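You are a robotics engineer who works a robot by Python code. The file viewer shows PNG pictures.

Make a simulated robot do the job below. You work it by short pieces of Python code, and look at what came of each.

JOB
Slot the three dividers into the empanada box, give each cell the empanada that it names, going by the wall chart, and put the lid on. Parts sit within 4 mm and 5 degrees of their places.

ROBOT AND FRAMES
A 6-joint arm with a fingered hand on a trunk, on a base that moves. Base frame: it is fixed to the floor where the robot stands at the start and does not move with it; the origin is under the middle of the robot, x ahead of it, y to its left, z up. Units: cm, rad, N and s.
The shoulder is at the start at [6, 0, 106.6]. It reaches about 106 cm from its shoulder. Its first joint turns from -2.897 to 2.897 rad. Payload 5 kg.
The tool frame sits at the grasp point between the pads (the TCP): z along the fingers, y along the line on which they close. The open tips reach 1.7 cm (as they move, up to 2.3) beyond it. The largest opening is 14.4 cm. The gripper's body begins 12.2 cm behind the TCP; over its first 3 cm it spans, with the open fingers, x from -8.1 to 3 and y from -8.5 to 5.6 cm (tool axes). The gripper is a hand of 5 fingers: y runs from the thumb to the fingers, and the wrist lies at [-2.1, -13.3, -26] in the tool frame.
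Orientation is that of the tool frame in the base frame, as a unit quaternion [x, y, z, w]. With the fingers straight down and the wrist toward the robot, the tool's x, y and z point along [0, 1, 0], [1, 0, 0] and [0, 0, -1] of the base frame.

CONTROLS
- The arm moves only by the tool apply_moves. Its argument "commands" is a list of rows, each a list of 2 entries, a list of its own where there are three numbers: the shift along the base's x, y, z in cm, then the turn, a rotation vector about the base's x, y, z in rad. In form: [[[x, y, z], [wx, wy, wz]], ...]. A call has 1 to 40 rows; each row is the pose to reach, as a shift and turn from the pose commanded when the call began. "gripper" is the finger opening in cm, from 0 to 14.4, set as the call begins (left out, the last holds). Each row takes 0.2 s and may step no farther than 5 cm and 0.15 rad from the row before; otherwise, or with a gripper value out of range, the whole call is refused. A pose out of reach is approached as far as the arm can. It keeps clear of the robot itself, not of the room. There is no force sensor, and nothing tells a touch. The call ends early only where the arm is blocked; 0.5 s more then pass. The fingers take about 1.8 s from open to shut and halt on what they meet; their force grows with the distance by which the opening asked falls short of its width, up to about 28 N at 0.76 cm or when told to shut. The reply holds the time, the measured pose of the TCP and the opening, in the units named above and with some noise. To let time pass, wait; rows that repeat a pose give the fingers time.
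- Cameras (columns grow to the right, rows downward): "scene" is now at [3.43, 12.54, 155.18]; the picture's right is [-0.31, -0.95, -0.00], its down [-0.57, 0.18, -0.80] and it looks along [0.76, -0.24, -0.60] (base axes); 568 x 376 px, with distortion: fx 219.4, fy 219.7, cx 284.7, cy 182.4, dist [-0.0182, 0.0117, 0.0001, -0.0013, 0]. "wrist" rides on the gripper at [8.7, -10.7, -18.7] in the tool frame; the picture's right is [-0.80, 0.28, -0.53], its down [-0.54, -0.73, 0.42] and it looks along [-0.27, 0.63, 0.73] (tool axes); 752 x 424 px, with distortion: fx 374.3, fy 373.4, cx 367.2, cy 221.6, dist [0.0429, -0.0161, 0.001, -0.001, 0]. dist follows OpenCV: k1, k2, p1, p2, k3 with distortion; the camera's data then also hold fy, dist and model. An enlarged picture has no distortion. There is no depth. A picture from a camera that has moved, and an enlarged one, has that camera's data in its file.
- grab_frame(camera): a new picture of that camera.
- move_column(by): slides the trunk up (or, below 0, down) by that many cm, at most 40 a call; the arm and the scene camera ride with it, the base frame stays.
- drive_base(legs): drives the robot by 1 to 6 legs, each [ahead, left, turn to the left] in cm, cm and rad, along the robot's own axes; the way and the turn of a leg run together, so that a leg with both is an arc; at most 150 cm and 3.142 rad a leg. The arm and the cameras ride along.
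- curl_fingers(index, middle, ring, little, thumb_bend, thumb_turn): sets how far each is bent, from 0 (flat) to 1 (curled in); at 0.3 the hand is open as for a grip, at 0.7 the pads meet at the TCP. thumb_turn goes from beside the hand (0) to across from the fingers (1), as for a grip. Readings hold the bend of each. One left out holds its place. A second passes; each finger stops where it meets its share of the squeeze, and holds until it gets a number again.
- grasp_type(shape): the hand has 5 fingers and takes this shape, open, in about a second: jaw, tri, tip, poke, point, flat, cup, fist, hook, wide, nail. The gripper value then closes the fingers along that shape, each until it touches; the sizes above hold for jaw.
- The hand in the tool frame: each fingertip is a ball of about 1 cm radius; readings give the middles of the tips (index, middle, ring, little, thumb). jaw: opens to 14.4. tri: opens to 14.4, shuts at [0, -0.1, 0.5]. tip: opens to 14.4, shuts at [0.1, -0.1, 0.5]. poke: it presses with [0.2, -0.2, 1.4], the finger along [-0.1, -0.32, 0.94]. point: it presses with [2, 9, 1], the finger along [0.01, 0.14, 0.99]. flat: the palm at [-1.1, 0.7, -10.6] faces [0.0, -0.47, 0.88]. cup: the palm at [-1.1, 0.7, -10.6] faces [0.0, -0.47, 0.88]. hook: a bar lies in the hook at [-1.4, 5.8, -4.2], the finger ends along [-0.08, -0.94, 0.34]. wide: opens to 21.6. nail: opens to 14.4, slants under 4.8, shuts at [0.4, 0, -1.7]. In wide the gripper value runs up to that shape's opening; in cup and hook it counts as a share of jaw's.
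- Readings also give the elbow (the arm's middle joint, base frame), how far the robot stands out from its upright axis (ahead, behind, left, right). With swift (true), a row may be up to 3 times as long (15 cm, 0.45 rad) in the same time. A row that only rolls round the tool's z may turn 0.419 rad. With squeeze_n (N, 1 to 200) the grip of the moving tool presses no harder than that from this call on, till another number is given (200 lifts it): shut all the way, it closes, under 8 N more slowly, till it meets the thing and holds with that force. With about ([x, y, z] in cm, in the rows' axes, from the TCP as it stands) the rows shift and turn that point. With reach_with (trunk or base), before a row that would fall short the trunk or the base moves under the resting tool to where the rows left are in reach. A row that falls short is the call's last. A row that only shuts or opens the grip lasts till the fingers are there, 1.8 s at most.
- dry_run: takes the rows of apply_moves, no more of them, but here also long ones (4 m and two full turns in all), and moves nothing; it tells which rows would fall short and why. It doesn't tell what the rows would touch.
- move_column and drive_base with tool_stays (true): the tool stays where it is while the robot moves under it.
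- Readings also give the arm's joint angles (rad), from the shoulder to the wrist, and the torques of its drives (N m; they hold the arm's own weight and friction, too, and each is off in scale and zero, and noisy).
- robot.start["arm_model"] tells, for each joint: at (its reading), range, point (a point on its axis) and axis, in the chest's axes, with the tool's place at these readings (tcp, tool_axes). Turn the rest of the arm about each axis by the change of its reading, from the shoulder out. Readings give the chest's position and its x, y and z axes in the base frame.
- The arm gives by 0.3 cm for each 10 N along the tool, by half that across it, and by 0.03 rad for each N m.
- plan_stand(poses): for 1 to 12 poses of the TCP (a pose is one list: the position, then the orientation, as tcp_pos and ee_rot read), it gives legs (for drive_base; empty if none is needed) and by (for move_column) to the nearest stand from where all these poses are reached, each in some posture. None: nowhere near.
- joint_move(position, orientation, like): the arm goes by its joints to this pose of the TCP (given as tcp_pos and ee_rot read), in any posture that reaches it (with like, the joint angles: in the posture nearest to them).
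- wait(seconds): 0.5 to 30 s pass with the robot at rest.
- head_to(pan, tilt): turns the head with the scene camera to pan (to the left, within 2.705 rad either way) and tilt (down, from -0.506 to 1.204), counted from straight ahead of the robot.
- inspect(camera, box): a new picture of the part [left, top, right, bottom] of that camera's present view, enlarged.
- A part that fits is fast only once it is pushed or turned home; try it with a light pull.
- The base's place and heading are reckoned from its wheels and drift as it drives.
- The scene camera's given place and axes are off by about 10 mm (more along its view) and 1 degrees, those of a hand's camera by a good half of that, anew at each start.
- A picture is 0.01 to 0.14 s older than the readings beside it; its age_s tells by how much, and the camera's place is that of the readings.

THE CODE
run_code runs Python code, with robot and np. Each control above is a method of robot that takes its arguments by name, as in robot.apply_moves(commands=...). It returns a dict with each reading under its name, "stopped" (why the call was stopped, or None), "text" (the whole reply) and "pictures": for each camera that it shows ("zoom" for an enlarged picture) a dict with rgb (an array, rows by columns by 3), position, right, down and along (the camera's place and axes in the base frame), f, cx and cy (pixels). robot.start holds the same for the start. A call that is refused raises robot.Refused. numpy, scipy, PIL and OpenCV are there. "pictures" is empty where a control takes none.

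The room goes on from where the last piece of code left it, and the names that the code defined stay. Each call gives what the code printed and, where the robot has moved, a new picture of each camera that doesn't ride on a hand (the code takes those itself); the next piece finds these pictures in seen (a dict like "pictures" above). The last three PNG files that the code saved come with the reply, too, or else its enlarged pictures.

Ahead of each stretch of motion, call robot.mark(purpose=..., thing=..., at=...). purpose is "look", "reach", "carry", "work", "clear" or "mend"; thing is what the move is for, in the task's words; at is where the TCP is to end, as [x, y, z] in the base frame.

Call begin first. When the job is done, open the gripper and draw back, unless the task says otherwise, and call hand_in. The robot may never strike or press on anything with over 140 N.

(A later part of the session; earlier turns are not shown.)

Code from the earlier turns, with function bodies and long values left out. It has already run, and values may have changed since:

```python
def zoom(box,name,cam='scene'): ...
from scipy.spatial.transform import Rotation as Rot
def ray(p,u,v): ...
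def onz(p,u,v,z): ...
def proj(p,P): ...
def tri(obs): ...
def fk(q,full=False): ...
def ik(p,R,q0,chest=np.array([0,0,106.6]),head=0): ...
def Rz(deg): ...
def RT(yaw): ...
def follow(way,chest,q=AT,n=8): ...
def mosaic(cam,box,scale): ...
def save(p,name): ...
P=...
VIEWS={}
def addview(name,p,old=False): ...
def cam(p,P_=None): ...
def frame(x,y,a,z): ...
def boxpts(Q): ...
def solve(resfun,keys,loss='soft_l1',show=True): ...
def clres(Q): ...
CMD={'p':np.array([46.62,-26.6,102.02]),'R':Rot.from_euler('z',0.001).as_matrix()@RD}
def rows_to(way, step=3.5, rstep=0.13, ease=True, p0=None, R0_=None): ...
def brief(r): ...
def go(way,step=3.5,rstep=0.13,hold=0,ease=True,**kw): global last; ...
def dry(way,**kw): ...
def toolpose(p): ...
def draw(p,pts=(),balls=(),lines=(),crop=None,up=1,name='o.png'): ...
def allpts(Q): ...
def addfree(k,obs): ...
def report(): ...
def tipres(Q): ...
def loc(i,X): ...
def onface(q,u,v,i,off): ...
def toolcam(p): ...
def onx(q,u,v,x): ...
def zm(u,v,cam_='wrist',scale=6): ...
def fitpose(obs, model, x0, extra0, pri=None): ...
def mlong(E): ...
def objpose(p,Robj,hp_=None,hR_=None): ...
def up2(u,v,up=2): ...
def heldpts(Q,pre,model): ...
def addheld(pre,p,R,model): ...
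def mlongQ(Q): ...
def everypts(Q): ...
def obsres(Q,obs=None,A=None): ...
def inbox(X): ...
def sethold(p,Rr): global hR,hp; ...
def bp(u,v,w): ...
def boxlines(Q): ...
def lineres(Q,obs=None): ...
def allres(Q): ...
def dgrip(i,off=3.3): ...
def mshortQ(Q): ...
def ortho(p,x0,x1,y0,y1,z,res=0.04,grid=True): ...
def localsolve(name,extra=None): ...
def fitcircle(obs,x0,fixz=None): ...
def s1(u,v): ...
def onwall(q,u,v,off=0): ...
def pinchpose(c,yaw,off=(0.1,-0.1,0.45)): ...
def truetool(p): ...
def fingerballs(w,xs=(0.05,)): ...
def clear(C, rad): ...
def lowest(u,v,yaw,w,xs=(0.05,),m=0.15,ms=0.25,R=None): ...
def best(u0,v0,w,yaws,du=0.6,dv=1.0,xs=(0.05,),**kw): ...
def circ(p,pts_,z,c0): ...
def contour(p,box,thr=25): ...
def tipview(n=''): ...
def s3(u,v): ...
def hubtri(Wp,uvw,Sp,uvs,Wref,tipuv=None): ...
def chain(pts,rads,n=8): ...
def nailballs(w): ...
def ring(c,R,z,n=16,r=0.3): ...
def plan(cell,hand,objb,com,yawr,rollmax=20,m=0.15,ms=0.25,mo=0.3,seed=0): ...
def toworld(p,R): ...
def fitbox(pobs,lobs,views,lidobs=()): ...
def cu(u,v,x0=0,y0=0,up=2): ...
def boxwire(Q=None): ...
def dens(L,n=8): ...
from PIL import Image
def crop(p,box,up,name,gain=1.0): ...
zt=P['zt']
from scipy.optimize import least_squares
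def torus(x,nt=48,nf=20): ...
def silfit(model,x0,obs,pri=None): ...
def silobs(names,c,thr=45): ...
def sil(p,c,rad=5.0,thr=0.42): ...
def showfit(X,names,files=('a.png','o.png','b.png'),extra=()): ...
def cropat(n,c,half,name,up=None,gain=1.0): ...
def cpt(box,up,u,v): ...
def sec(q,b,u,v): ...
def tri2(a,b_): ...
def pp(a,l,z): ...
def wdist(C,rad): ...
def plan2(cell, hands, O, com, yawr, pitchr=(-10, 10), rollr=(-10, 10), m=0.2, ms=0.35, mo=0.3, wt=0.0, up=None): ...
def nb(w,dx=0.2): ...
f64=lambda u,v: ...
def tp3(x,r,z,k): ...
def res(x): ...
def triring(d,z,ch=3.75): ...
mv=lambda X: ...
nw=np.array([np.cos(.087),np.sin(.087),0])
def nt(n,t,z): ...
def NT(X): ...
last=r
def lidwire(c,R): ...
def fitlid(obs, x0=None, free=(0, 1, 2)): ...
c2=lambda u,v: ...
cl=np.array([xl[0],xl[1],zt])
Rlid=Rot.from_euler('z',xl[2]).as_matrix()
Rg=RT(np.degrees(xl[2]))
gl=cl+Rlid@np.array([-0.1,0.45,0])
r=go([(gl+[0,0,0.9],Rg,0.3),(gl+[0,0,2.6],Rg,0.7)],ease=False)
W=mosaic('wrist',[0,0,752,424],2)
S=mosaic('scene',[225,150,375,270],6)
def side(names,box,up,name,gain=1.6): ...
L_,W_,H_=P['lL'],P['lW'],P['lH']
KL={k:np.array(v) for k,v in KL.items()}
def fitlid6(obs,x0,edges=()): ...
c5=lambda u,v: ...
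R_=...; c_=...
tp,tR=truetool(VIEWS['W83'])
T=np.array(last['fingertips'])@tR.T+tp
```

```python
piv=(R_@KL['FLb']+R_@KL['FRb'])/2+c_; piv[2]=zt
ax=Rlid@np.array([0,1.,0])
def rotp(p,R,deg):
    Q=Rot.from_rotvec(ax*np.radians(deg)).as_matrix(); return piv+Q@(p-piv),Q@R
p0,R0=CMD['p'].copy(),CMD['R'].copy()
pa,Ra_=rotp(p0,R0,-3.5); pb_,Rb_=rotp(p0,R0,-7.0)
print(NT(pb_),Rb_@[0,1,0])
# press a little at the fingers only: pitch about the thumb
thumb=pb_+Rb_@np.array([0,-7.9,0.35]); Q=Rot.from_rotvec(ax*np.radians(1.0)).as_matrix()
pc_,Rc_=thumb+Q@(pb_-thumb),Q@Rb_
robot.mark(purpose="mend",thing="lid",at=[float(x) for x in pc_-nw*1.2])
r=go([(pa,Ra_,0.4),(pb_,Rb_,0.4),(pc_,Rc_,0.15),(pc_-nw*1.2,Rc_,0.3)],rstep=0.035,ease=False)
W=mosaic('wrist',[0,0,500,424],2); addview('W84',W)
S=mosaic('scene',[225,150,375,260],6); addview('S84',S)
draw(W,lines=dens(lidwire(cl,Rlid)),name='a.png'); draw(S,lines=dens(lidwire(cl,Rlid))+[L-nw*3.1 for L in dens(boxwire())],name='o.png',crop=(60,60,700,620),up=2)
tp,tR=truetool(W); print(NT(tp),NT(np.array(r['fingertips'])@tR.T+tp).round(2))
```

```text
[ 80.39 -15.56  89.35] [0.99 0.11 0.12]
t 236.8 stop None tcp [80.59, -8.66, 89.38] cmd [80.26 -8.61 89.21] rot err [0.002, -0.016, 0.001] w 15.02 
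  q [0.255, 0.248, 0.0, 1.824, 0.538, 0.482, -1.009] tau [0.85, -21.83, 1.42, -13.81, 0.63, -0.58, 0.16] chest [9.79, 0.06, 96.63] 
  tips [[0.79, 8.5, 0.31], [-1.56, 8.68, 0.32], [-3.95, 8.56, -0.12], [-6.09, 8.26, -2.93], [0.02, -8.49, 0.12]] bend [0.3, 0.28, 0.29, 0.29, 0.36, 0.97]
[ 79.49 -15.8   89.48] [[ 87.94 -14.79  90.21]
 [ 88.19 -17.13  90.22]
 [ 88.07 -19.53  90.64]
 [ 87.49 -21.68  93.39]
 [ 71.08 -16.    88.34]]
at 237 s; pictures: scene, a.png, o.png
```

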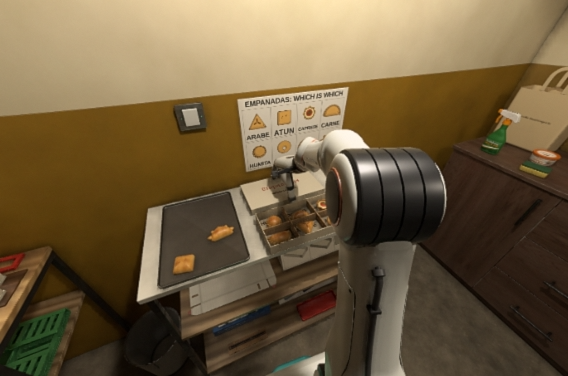

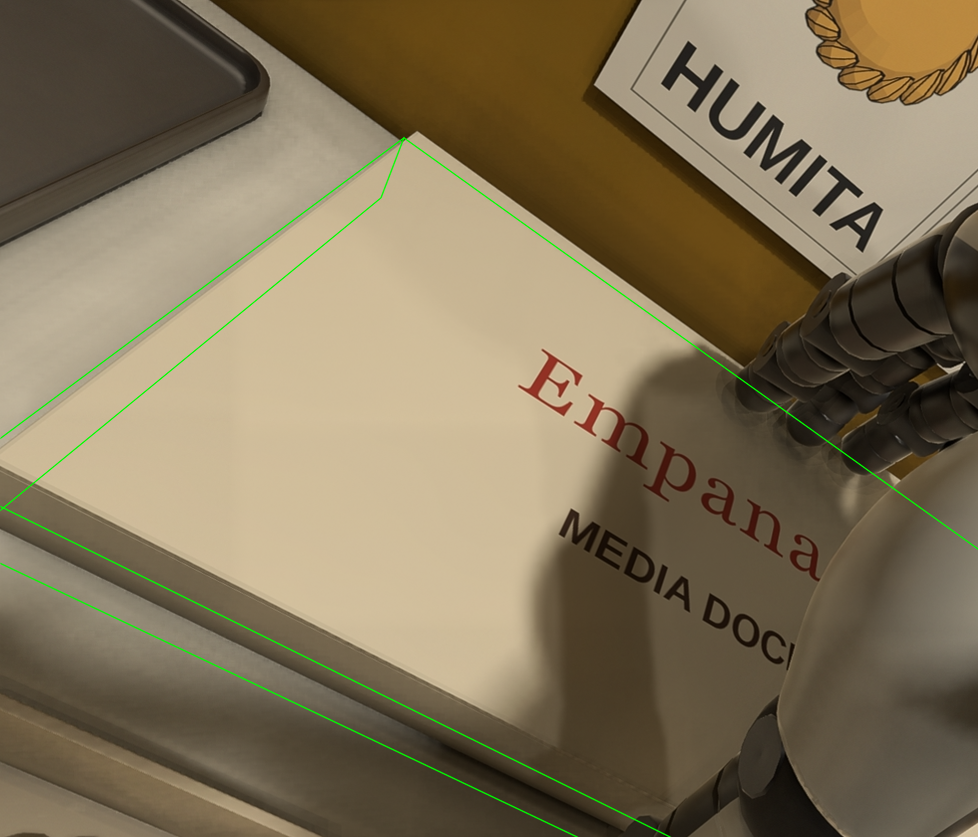

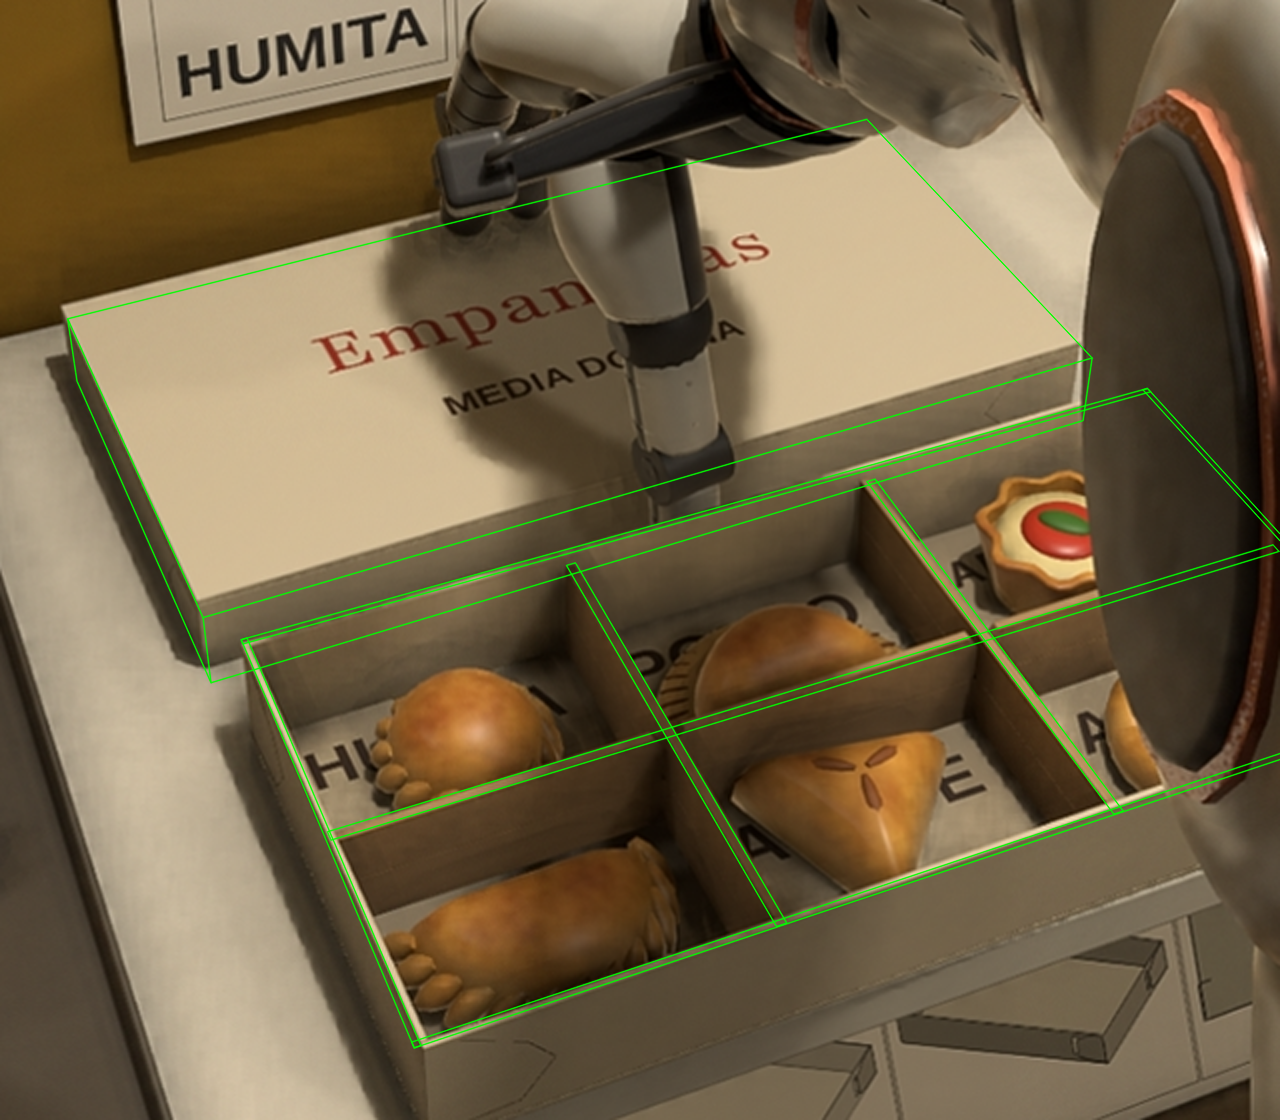

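```python
p0,R0=CMD['p'].copy(),CMD['R'].copy()
print(np.degrees(np.arcsin((R0@[0,1,0])[2])))
def about(p,R,pt_tool,deg):
    c=p+R@np.array(pt_tool); Q=Rot.from_rotvec(ax*np.radians(deg)).as_matrix(); return c+Q@(p-c),Q@R
p1,R1=about(p0,R0,[-0.4,8.6,1.2],5); p2,R2=about(p0,R0,[-0.4,8.6,1.2],10.0)
p3=p2-nw*0.75
p4,R4=about(p3,R2,[0,-8.5,0.1],-4.0); p4=p4+[0,0,0.3]
print([NT(p+R@np.array([0,-8.5,0.1])).round(2) for p,R in((p0,R0),(p2,R2),(p3,R2),(p4,R4))],[NT(p+R@np.array([0,8.6,0.3])).round(2) for p,R in((p0,R0),(p2,R2),(p3,R2),(p4,R4))])
robot.mark(purpose="mend",thing="lid",at=[float(x) for x in p3])
r=go([(p1,R1,0.4),(p2,R2,0.4),(p3,R2,0.25)],rstep=0.045,ease=False)
S=mosaic('scene',[225,150,375,260],6); addview('S85',S)
draw(S,lines=dens(lidwire(cl,Rlid))+[L-nw*3.1 for L in dens(boxwire())],name='o.png',crop=(60,60,700,620),up=2)
tp,tR=np.array(r['tcp_pos']),Rot.from_quat(r['ee_rot']).as_matrix(); print(NT(tp),NT(np.array(r['fingertips'])@tR.T+tp).round(2))
```

```text
6.000000000000003
[array([ 70.77, -15.76,  88.22]), array([ 70.91, -15.76,  91.21]), array([ 70.16, -15.76,  91.21]), array([ 70.16, -15.76,  91.51])] [array([ 87.79, -15.35,  89.81]), array([ 87.95, -15.34,  89.82]), array([ 87.2 , -15.34,  89.82]), array([ 87.26, -15.34,  91.31])]
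t 238.7 stop None tcp [79.87, -8.79, 91.09] cmd [79.7  -8.66 90.71] rot err [0.0, -0.015, -0.002] w 14.98 
  q [0.229, 0.302, 0.0, 1.644, 0.11, 0.757, -0.726] tau [0.46, -24.08, 0.99, -14.94, 0.6, -0.68, 0.28] chest [9.79, 0.06, 96.63] 
  tips [[0.79, 8.5, 0.31], [-1.51, 8.57, 0.38], [-3.95, 8.56, -0.12], [-6.09, 8.26, -2.93], [0.02, -8.66, 0.19]] bend [0.3, 0.29, 0.29, 0.29, 0.35, 0.97]
[ 78.8  -15.7   91.09] [[ 87.25 -14.72  90.31]
 [ 87.37 -17.02  90.24]
 [ 87.44 -19.46  90.74]
 [ 87.35 -21.6   93.57]
 [ 70.15 -15.87  91.38]]
at 239 s; pictures: scene, o.png
```

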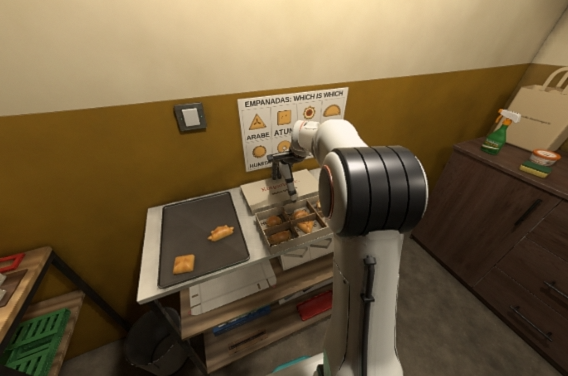

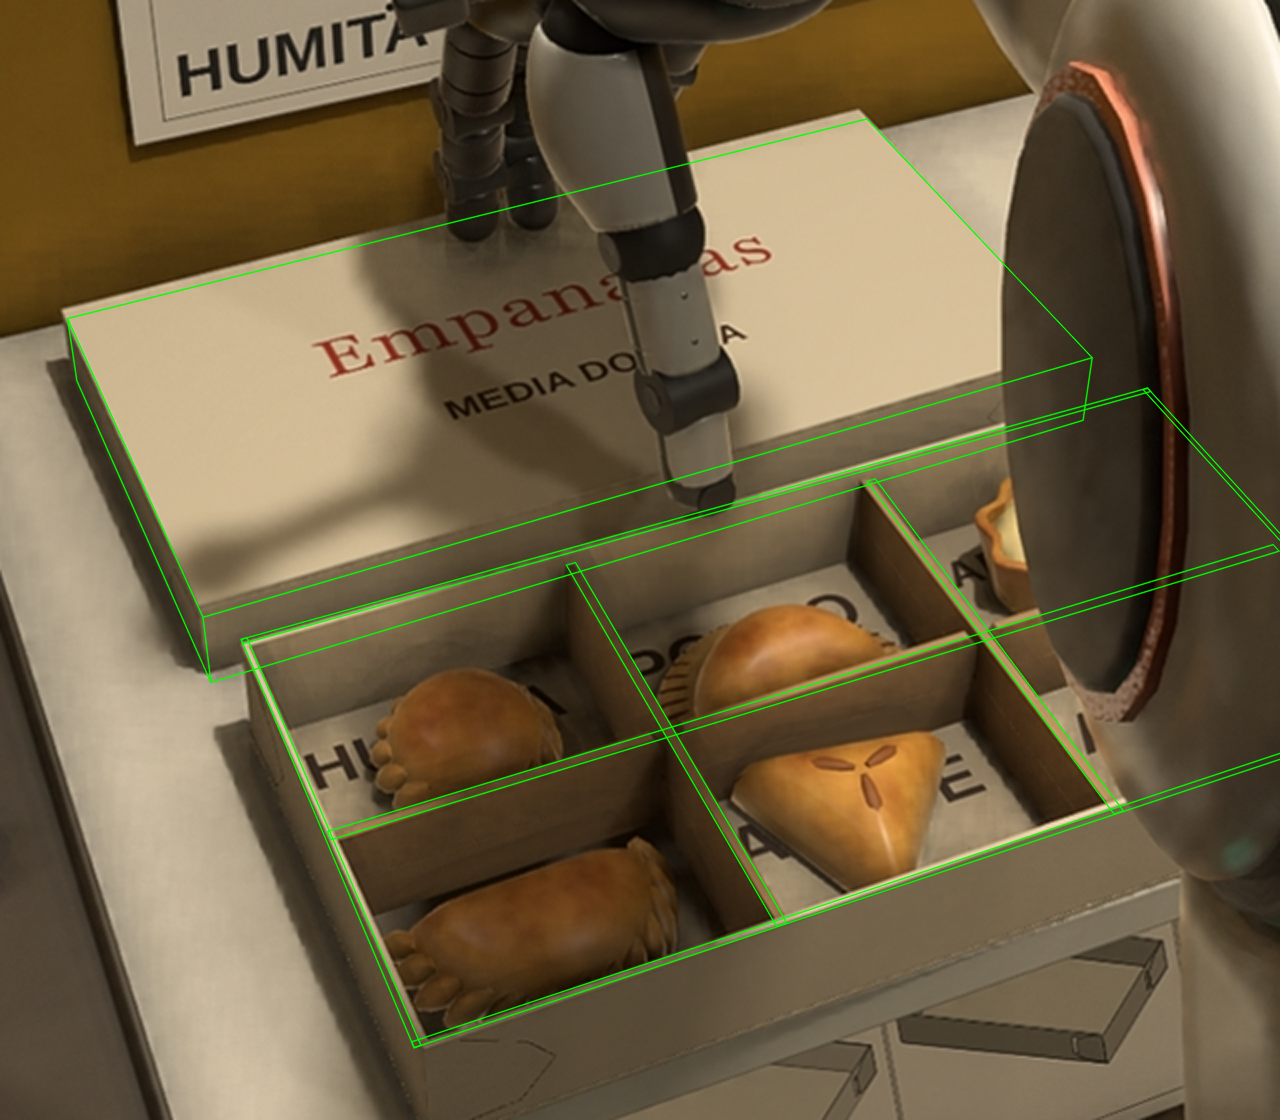

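```python
xl=fitlid([('S85','FL',*c2(62,309)),('S85','FR',*c2(860,110)),('S85','NL',*c2(198,604))])
cl=np.array([xl[0],xl[1],zt]); Rlid=Rot.from_euler('z',xl[2]).as_matrix()
Rg=RT(np.degrees(xl[2]))
gl=cl+Rlid@np.array([-0.25,0.45,0]); gl[2]=87.6
robot.mark(purpose="reach",thing="lid",at=[float(x) for x in gl])
r=go([(p4+nw*0.5+[0,0,0.2],R4,0.7)],rstep=0.045,ease=False)
h=gl.copy(); h[2]=90.6
r=go([(gl*[1,1,0]+[0,0,91.4],Rg,0.7),(h,Rg,0.5)],gripper=16.9,squeeze_n=200,ease=False)
W=mosaic('wrist',[0,0,500,424],2); addview('W86',W)
S=mosaic('scene',[225,150,375,260],6); addview('S86',S)
draw(W,lines=dens(lidwire(cl,Rlid)),name='a.png'); draw(S,lines=dens(lidwire(cl,Rlid))+[L-nw*3.1 for L in dens(boxwire())],name='o.png',crop=(60,60,700,620),up=2)
tp,tR=truetool(W); T=np.array(r['fingertips'])@tR.T+tp; print(NT(tp),NT(T).round(2),'\n lid frame',((T-cl)@Rlid).round(2))
```

```text
lid [ 81.52 -16.  ] yaw 6.44 [ 0.6 -0.2 -0.5  0.2 -0.1  0.1]
t 239.4 stop None tcp [80.3, -8.77, 91.68] cmd [80.21 -8.61 91.81] rot err [-0.0, 0.003, -0.001] w 14.99 
  q [0.237, 0.278, 0.0, 1.677, 0.188, 0.7, -0.771] tau [0.72, -27.22, 0.76, -18.02, 1.2, -1.6, 0.17] chest [9.8, 0.05, 96.63] 
  tips [[0.79, 8.5, 0.31], [-1.57, 8.4, 0.37], [-3.95, 8.56, -0.12], [-6.09, 8.26, -2.93], [0.02, -8.66, 0.19]] bend [0.3, 0.29, 0.29, 0.29, 0.35, 0.97]
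t 240.8 stop None tcp [82.27, -8.41, 90.77] cmd [82.31 -8.43 90.6 ] rot err [-0.001, -0.016, -0.008] w 16.89 
  q [0.225, 0.328, 0.0, 1.641, 0.206, 0.661, -0.754] tau [-1.07, -26.12, 1.23, -19.6, 1.69, -2.72, 0.15] chest [9.7, 0.05, 96.63] 
  tips [[0.91, 9.45, -0.33], [-1.52, 9.02, -0.14], [-3.95, 9.5, -0.81], [-6.24, 9.22, -3.54], [0.0, -9.47, -0.54]] bend [0.26, 0.27, 0.25, 0.18, 0.0, 0.98]
[ 81.25 -15.62  90.76] [[ 90.67 -14.51  91.25]
 [ 90.29 -16.95  91.06]
 [ 90.81 -19.37  91.74]
 [ 90.53 -21.66  94.46]
 [ 71.77 -15.81  91.14]] 
 lid frame [[ 9.18  1.26  4.77]
 [ 8.74 -1.17  4.57]
 [ 9.2  -3.6   5.25]
 [ 8.86 -5.89  7.98]
 [-9.74  0.43  4.65]]
at 241 s; pictures: scene, a.png, o.png
```

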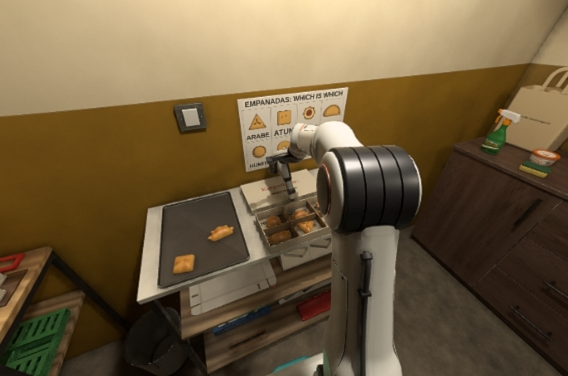

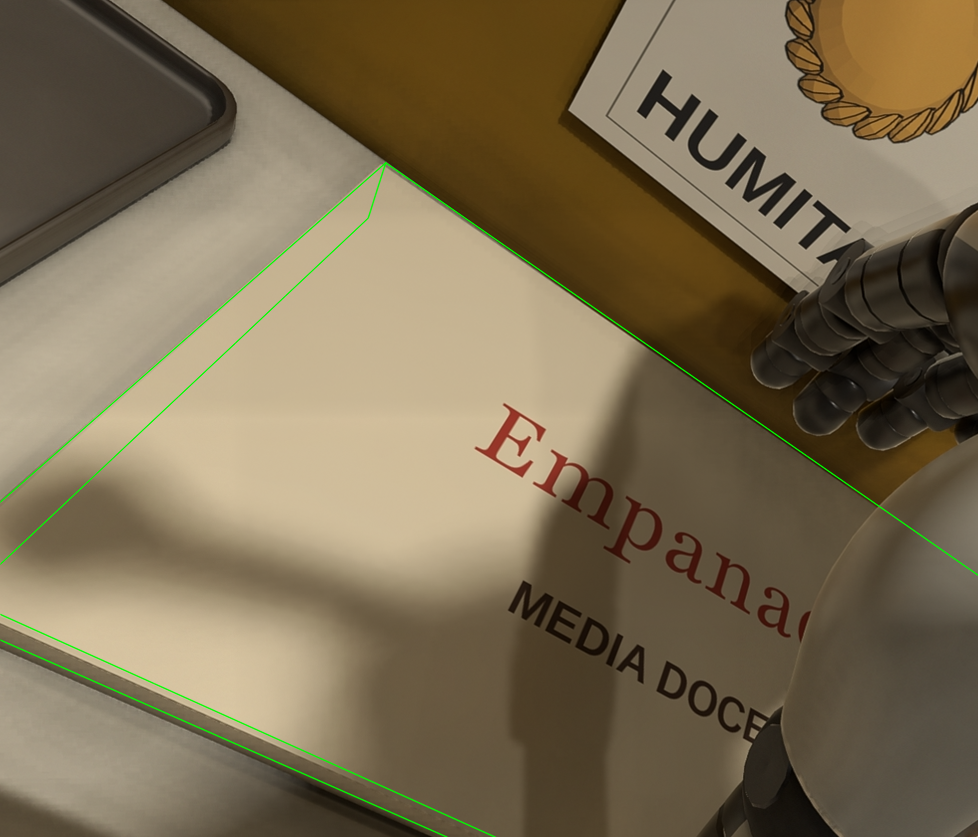

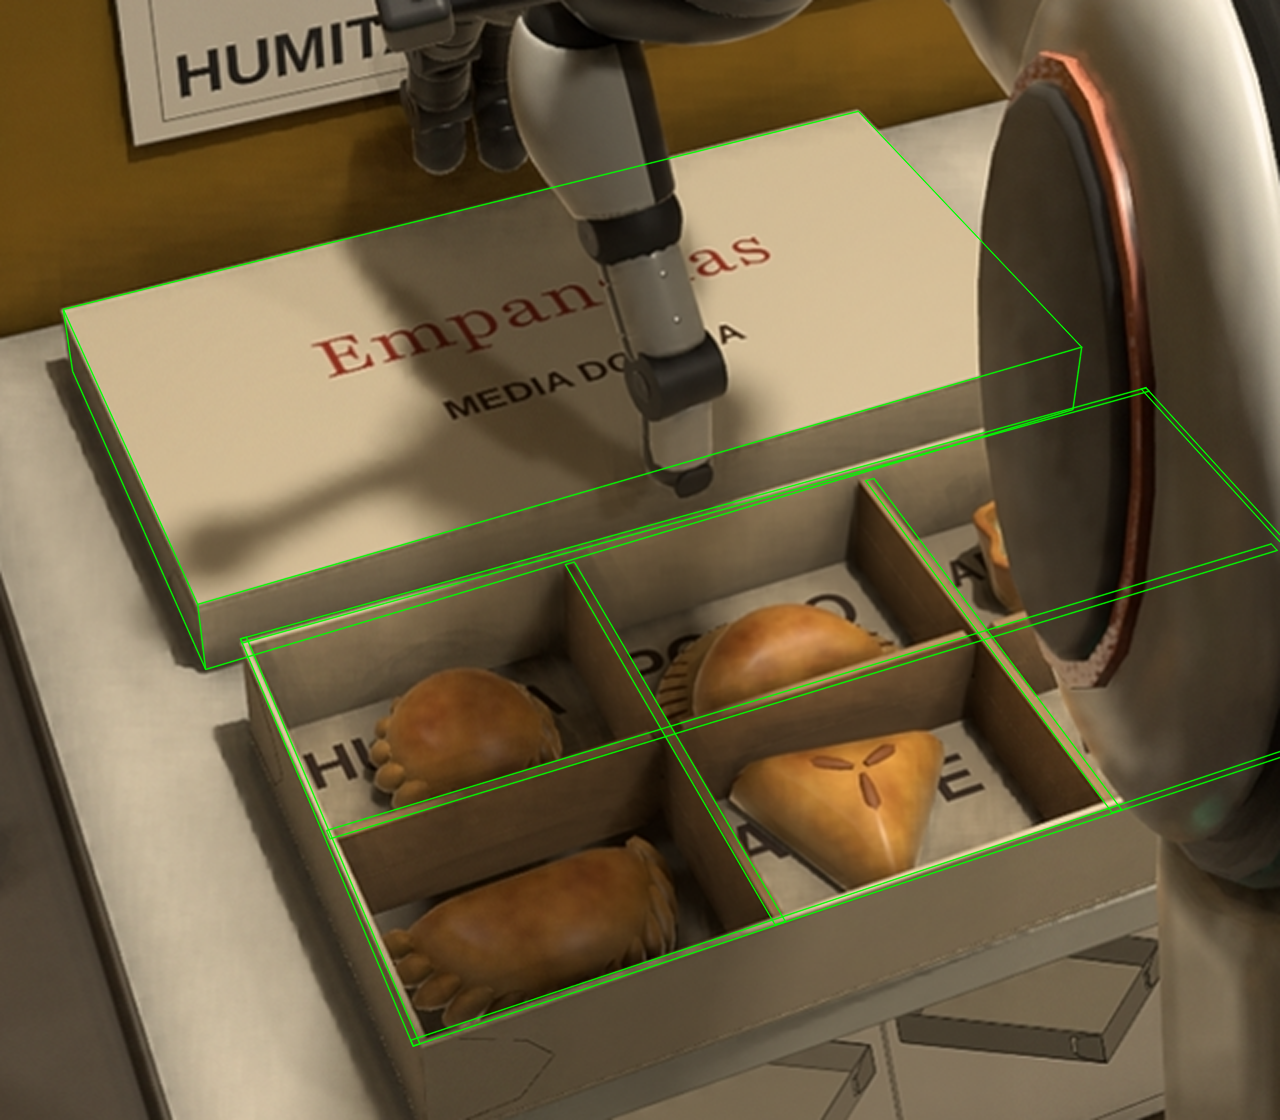

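```python
p0,R0=CMD['p'].copy(),CMD['R'].copy()
pA,RA=about(p0,R0,[-0.4,9.4,-0.3],-4.0); pA=pA+[0,0,-0.2]
pB=pA+[0,0,-1.65]
gl=p0-nw*0.5; gl[2]=87.45
pC=(pB+gl)/2-nw*0.1; RC=about(p0,R0,[0,0,0],-2.0)[1]
for p,R in((pA,RA),(pB,RA),(pC,RC),(gl,Rg)): print(NT(p).round(2),NT(p+R@np.array([0,9.45,-0.3])).round(2),NT(p+R@np.array([0,-9.47,-0.45])).round(2))
robot.mark(purpose="reach",thing="lid",at=[float(x) for x in gl])
r=go([(pA,RA,0.5),(pB,RA,0.5),(pC,RC,0.4),(gl,Rg,0.4)],rstep=0.035,ease=False)
W=mosaic('wrist',[0,0,500,424],2); addview('W87',W)
S=mosaic('scene',[225,150,375,260],6); addview('S87',S)
draw(W,lines=dens(lidwire(cl,Rlid)),name='a.png'); draw(S,lines=dens(lidwire(cl,Rlid))+[L-nw*3.1 for L in dens(boxwire())],name='o.png',crop=(60,60,700,620),up=2)
tp,tR=truetool(W); T=np.array(r['fingertips'])@tR.T+tp; print(NT(tp),NT(T).round(2),'\n lid frame',((T-cl)@Rlid).round(2))
```

```text
[ 81.31 -15.55  89.74] [ 90.71 -15.31  90.7 ] [ 71.83 -15.79  89.53]
[ 81.31 -15.55  88.09] [ 90.71 -15.31  89.05] [ 71.83 -15.79  87.88]
[ 80.93 -15.55  87.77] [ 90.36 -15.31  88.4 ] [ 71.46 -15.79  87.89]
[ 80.76 -15.55  87.45] [ 90.21 -15.31  87.75] [ 71.29 -15.79  87.9 ]
t 242.9 stop None tcp [81.91, -8.62, 87.58] cmd [81.81 -8.48 87.45] rot err [0.002, -0.007, 0.001] w 17.18 
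  q [0.229, 0.353, 0.0, 1.686, 0.272, 0.597, -0.799] tau [-0.11, -26.67, 1.56, -18.12, 1.2, -1.71, 0.23] chest [9.8, 0.05, 96.63] 
  tips [[0.8, 9.36, -0.42], [-1.56, 9.82, -0.34], [-3.95, 9.5, -0.81], [-6.24, 9.22, -3.54], [0.07, -9.54, -0.44]] bend [0.26, 0.24, 0.25, 0.18, 0.01, 1.0]
[ 81.08 -15.76  87.49] [[ 90.41 -14.72  88.01]
 [ 90.93 -17.07  87.94]
 [ 90.67 -19.47  88.41]
 [ 90.41 -21.76  91.14]
 [ 71.54 -15.93  87.82]] 
 lid frame [[ 8.92  1.05  1.53]
 [ 9.38 -1.31  1.46]
 [ 9.05 -3.7   1.92]
 [ 8.74 -5.99  4.65]
 [-9.98  0.32  1.33]]
at 243 s; pictures: scene, a.png, o.png
```

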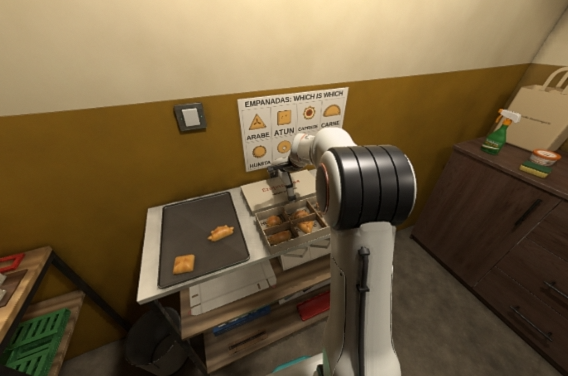

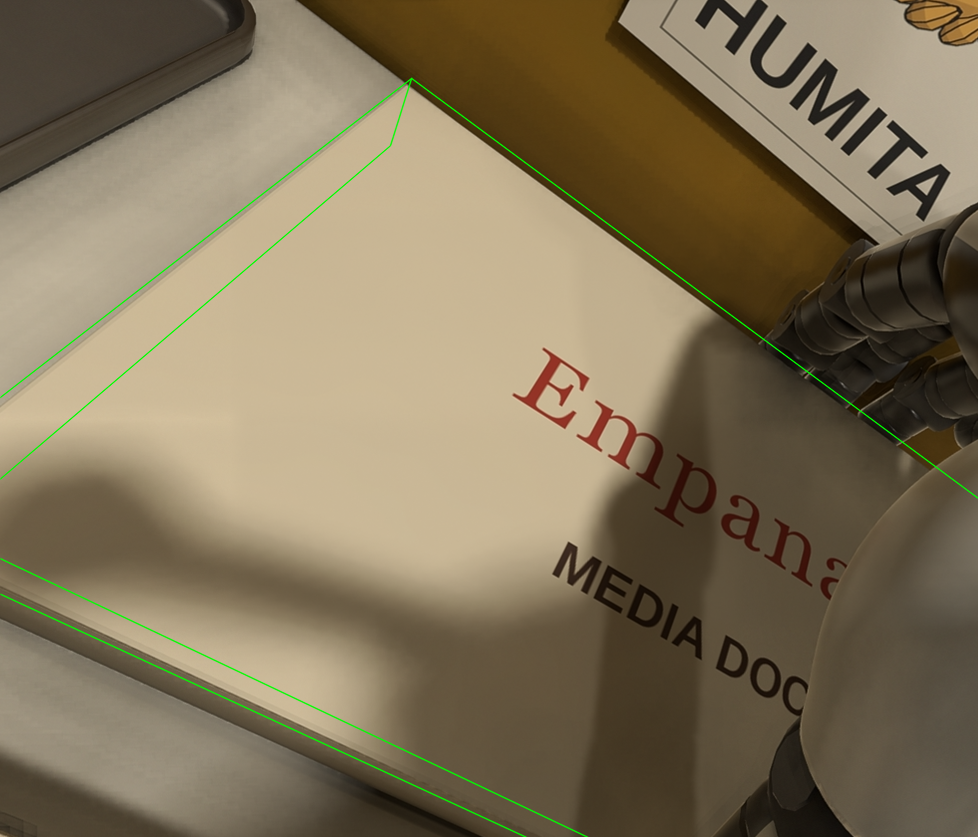

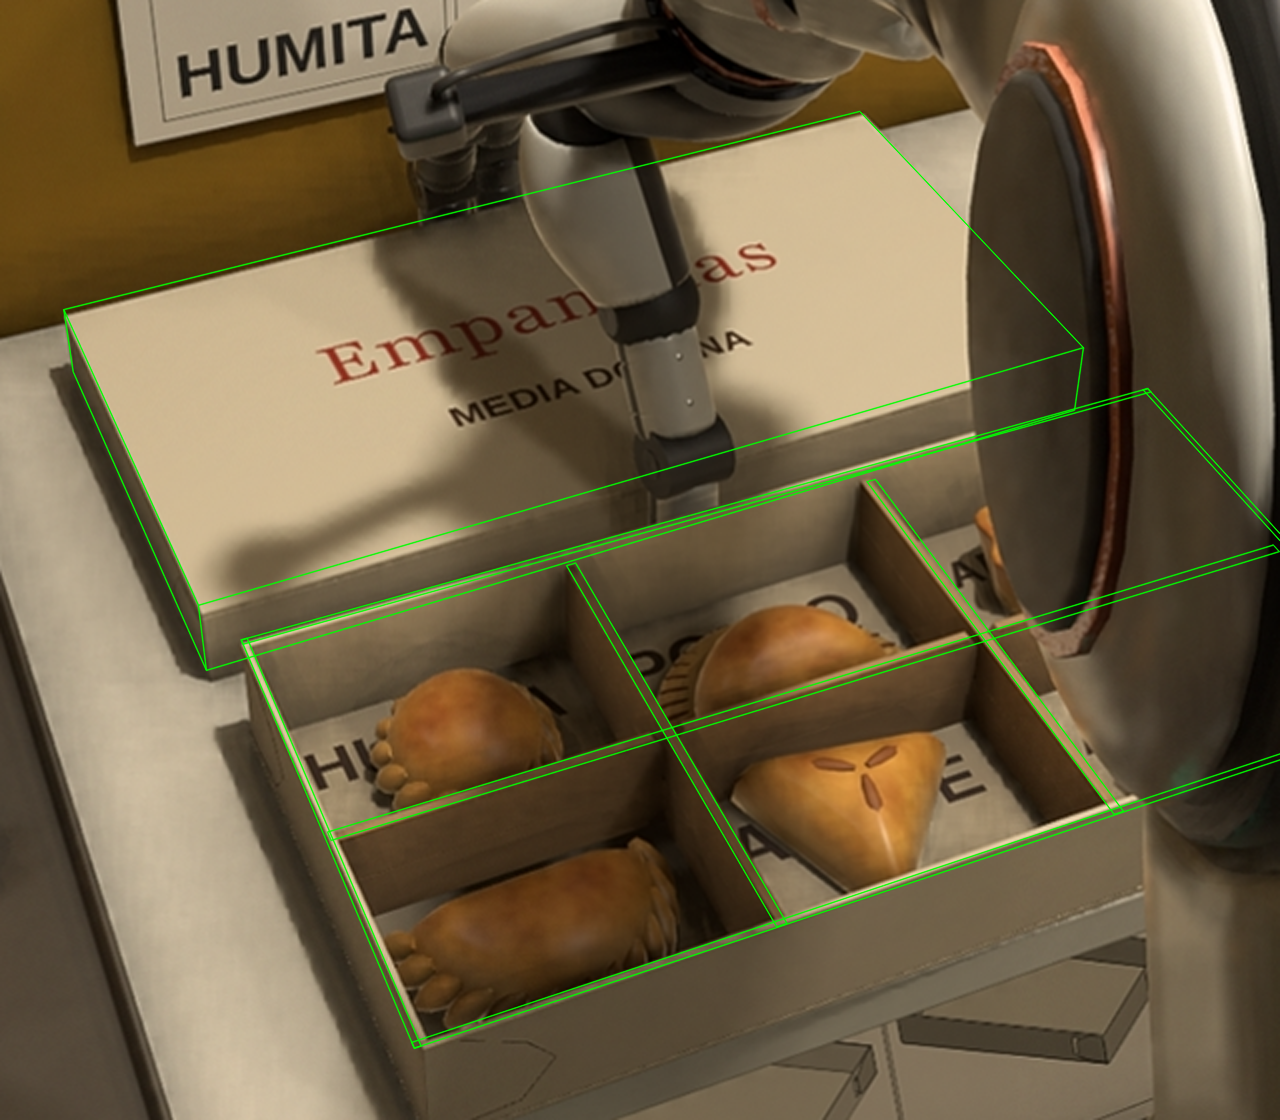

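```python
r=go([(gl,Rg,0.3)],gripper=15.6,squeeze_n=5,hold=5)
W=mosaic('wrist',[0,0,500,424],2); addview('W88',W)
S=mosaic('scene',[225,150,375,260],6); addview('S88',S)
side(['W87','W88','W82'],(710,210,970,500),2,'a.png',2.0)
draw(S,lines=dens(lidwire(cl,Rlid))+[L-nw*3.1 for L in dens(boxwire())],name='o.png',crop=(60,60,700,620),up=2)
tp,tR=truetool(W); T=np.array(r['fingertips'])@tR.T+tp; print(NT(tp),NT(T).round(2),'\n lid frame',((T-cl)@Rlid).round(2))
```

```text
t 244.6 stop None tcp [81.96, -8.62, 87.54] cmd [81.81 -8.48 87.45] rot err [0.003, -0.003, 0.001] w 16.37 
  q [0.229, 0.358, 0.0, 1.677, 0.264, 0.609, -0.798] tau [0.4, -27.78, 1.25, -16.68, 0.95, -1.37, 0.13] chest [9.75, 0.04, 96.56] 
  tips [[0.78, 9.1, -0.16], [-1.59, 8.87, 0.15], [-3.92, 8.89, -0.38], [-6.08, 8.1, -2.78], [0.07, -9.19, -0.32]] bend [0.27, 0.27, 0.28, 0.3, 0.07, 0.97]
[ 80.88 -15.68  87.46] [[ 89.96 -14.63  87.65]
 [ 89.8  -17.01  87.33]
 [ 89.89 -19.34  87.86]
 [ 89.15 -21.52  90.25]
 [ 71.7  -15.89  87.76]] 
 lid frame [[ 8.47  1.15  1.16]
 [ 8.25 -1.22  0.85]
 [ 8.28 -3.55  1.37]
 [ 7.49 -5.72  3.77]
 [-9.82  0.36  1.28]]
at 245 s; pictures: scene, a.png, o.png
```

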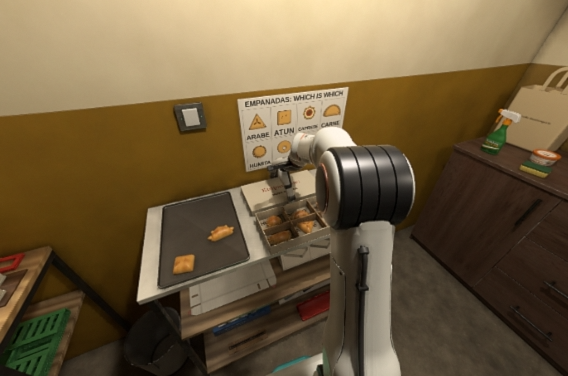

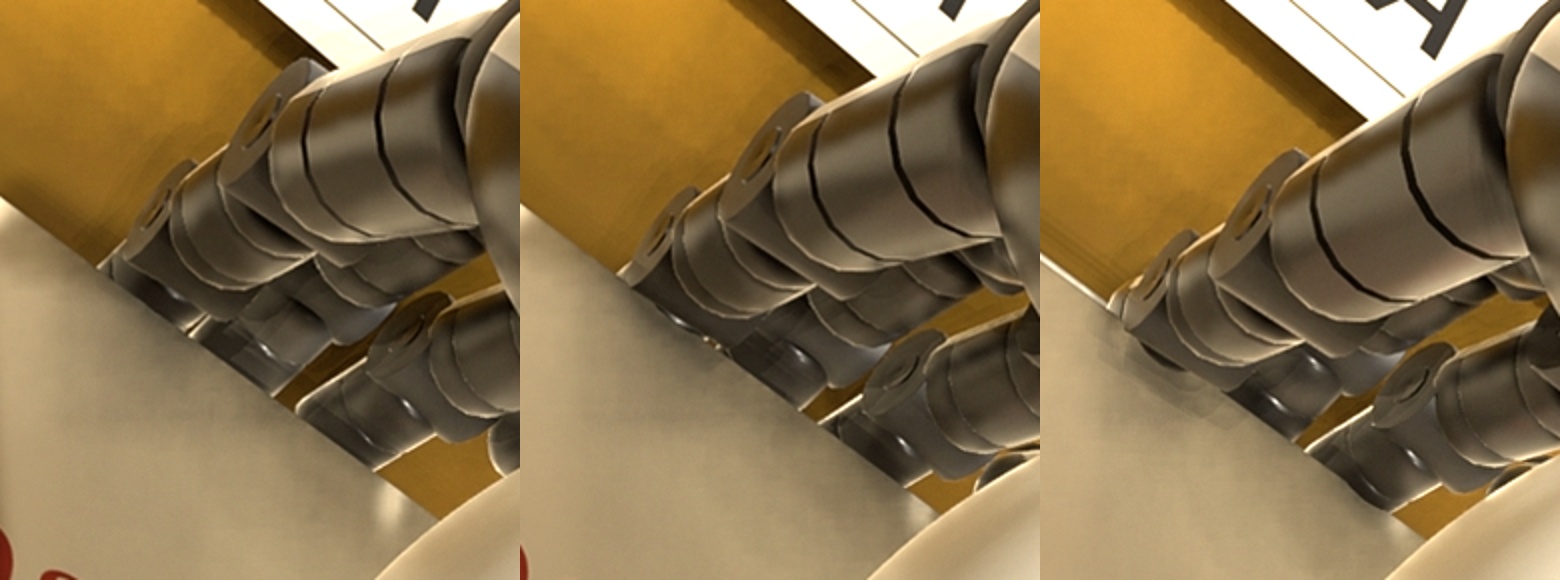

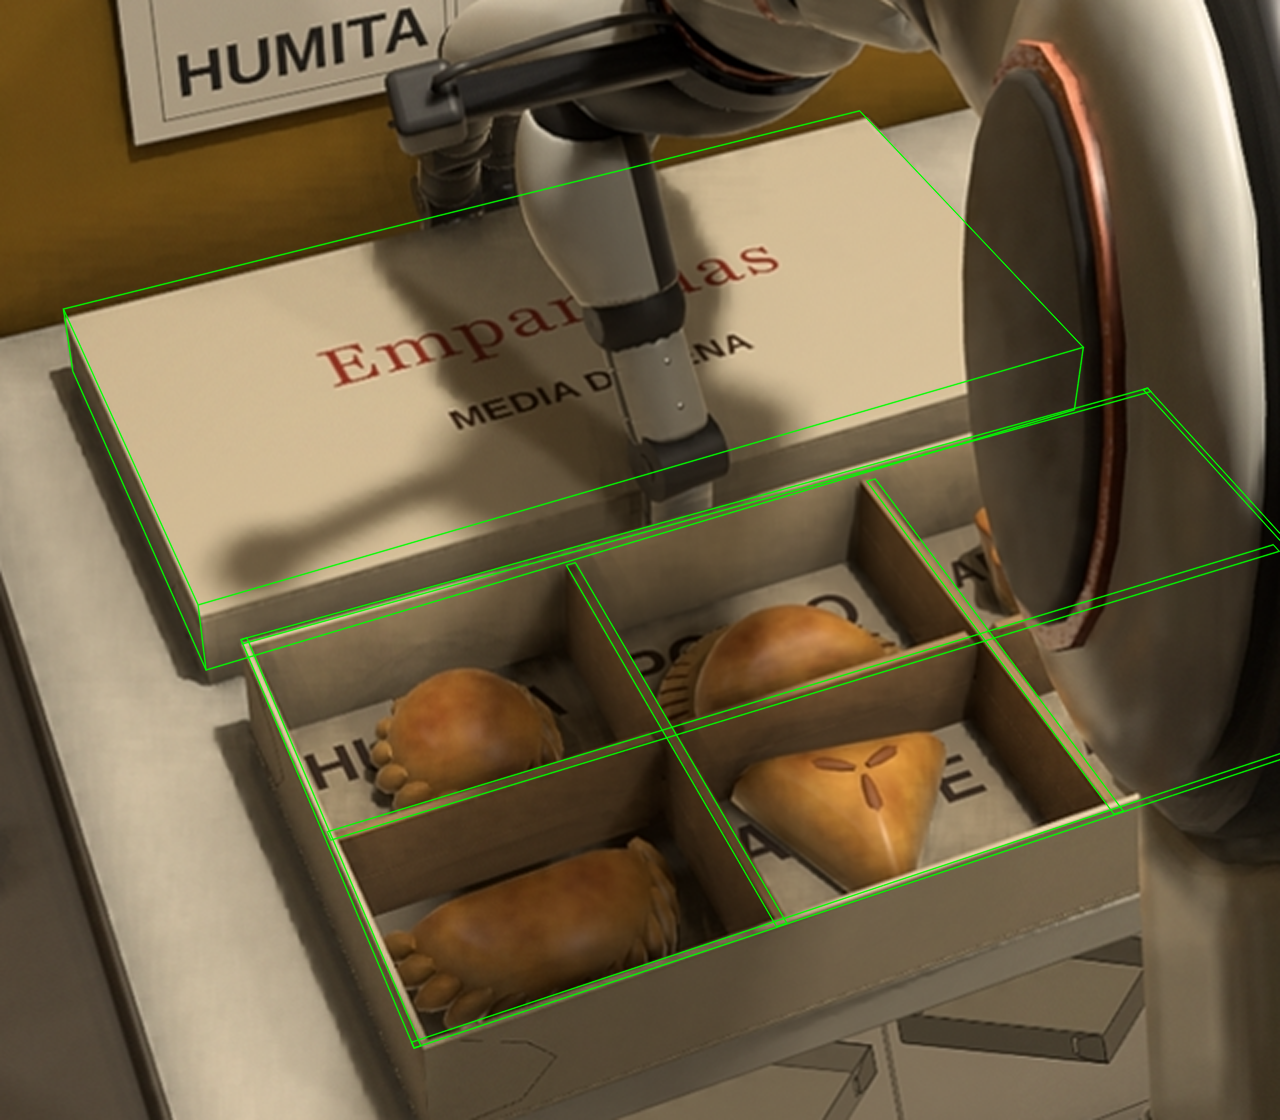

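```python
robot.mark(purpose="carry",thing="lid",at=[float(x) for x in nt(62.0,-16.0,89.0)])
tp0,tR0=truetool(W)
r=go([(gl+[0,0,0.6],Rg,0.2),(gl+[0,0,1.6],Rg,0.35)],ease=False)
W=mosaic('wrist',[0,0,500,424],2); addview('W89',W)
S=mosaic('scene',[225,150,375,260],6); addview('S89',S)
side(['W88','W89'],(710,210,970,500),2,'a.png',2.0)
draw(S,lines=dens(lidwire(cl-nw*0.5+[0,0,1.5],Rlid)),name='o.png',crop=(60,60,700,620),up=2)
tp,tR=truetool(W); T=np.array(r['fingertips'])@tR.T+tp; print(NT(tp),NT(T).round(2))
```

```text
t 246.1 stop None tcp [81.72, -8.58, 88.92] cmd [81.81 -8.48 89.05] rot err [0.0, 0.0, 0.004] w 16.37 
  q [0.227, 0.34, 0.0, 1.662, 0.225, 0.646, -0.778] tau [0.76, -27.95, 1.11, -18.72, 1.26, -1.5, 0.22] chest [9.75, 0.04, 96.56] 
  tips [[0.86, 9.03, 0.03], [-1.59, 8.87, 0.15], [-3.92, 8.89, -0.38], [-6.08, 8.1, -2.78], [0.07, -9.19, -0.32]] bend [0.27, 0.28, 0.28, 0.3, 0.07, 0.97]
[ 80.82 -15.75  88.93] [[ 89.82 -14.63  88.9 ]
 [ 89.73 -17.09  88.78]
 [ 89.82 -19.42  89.3 ]
 [ 89.09 -21.6   91.7 ]
 [ 71.63 -15.95  89.24]]
at 246 s; pictures: scene, a.png, o.png
```

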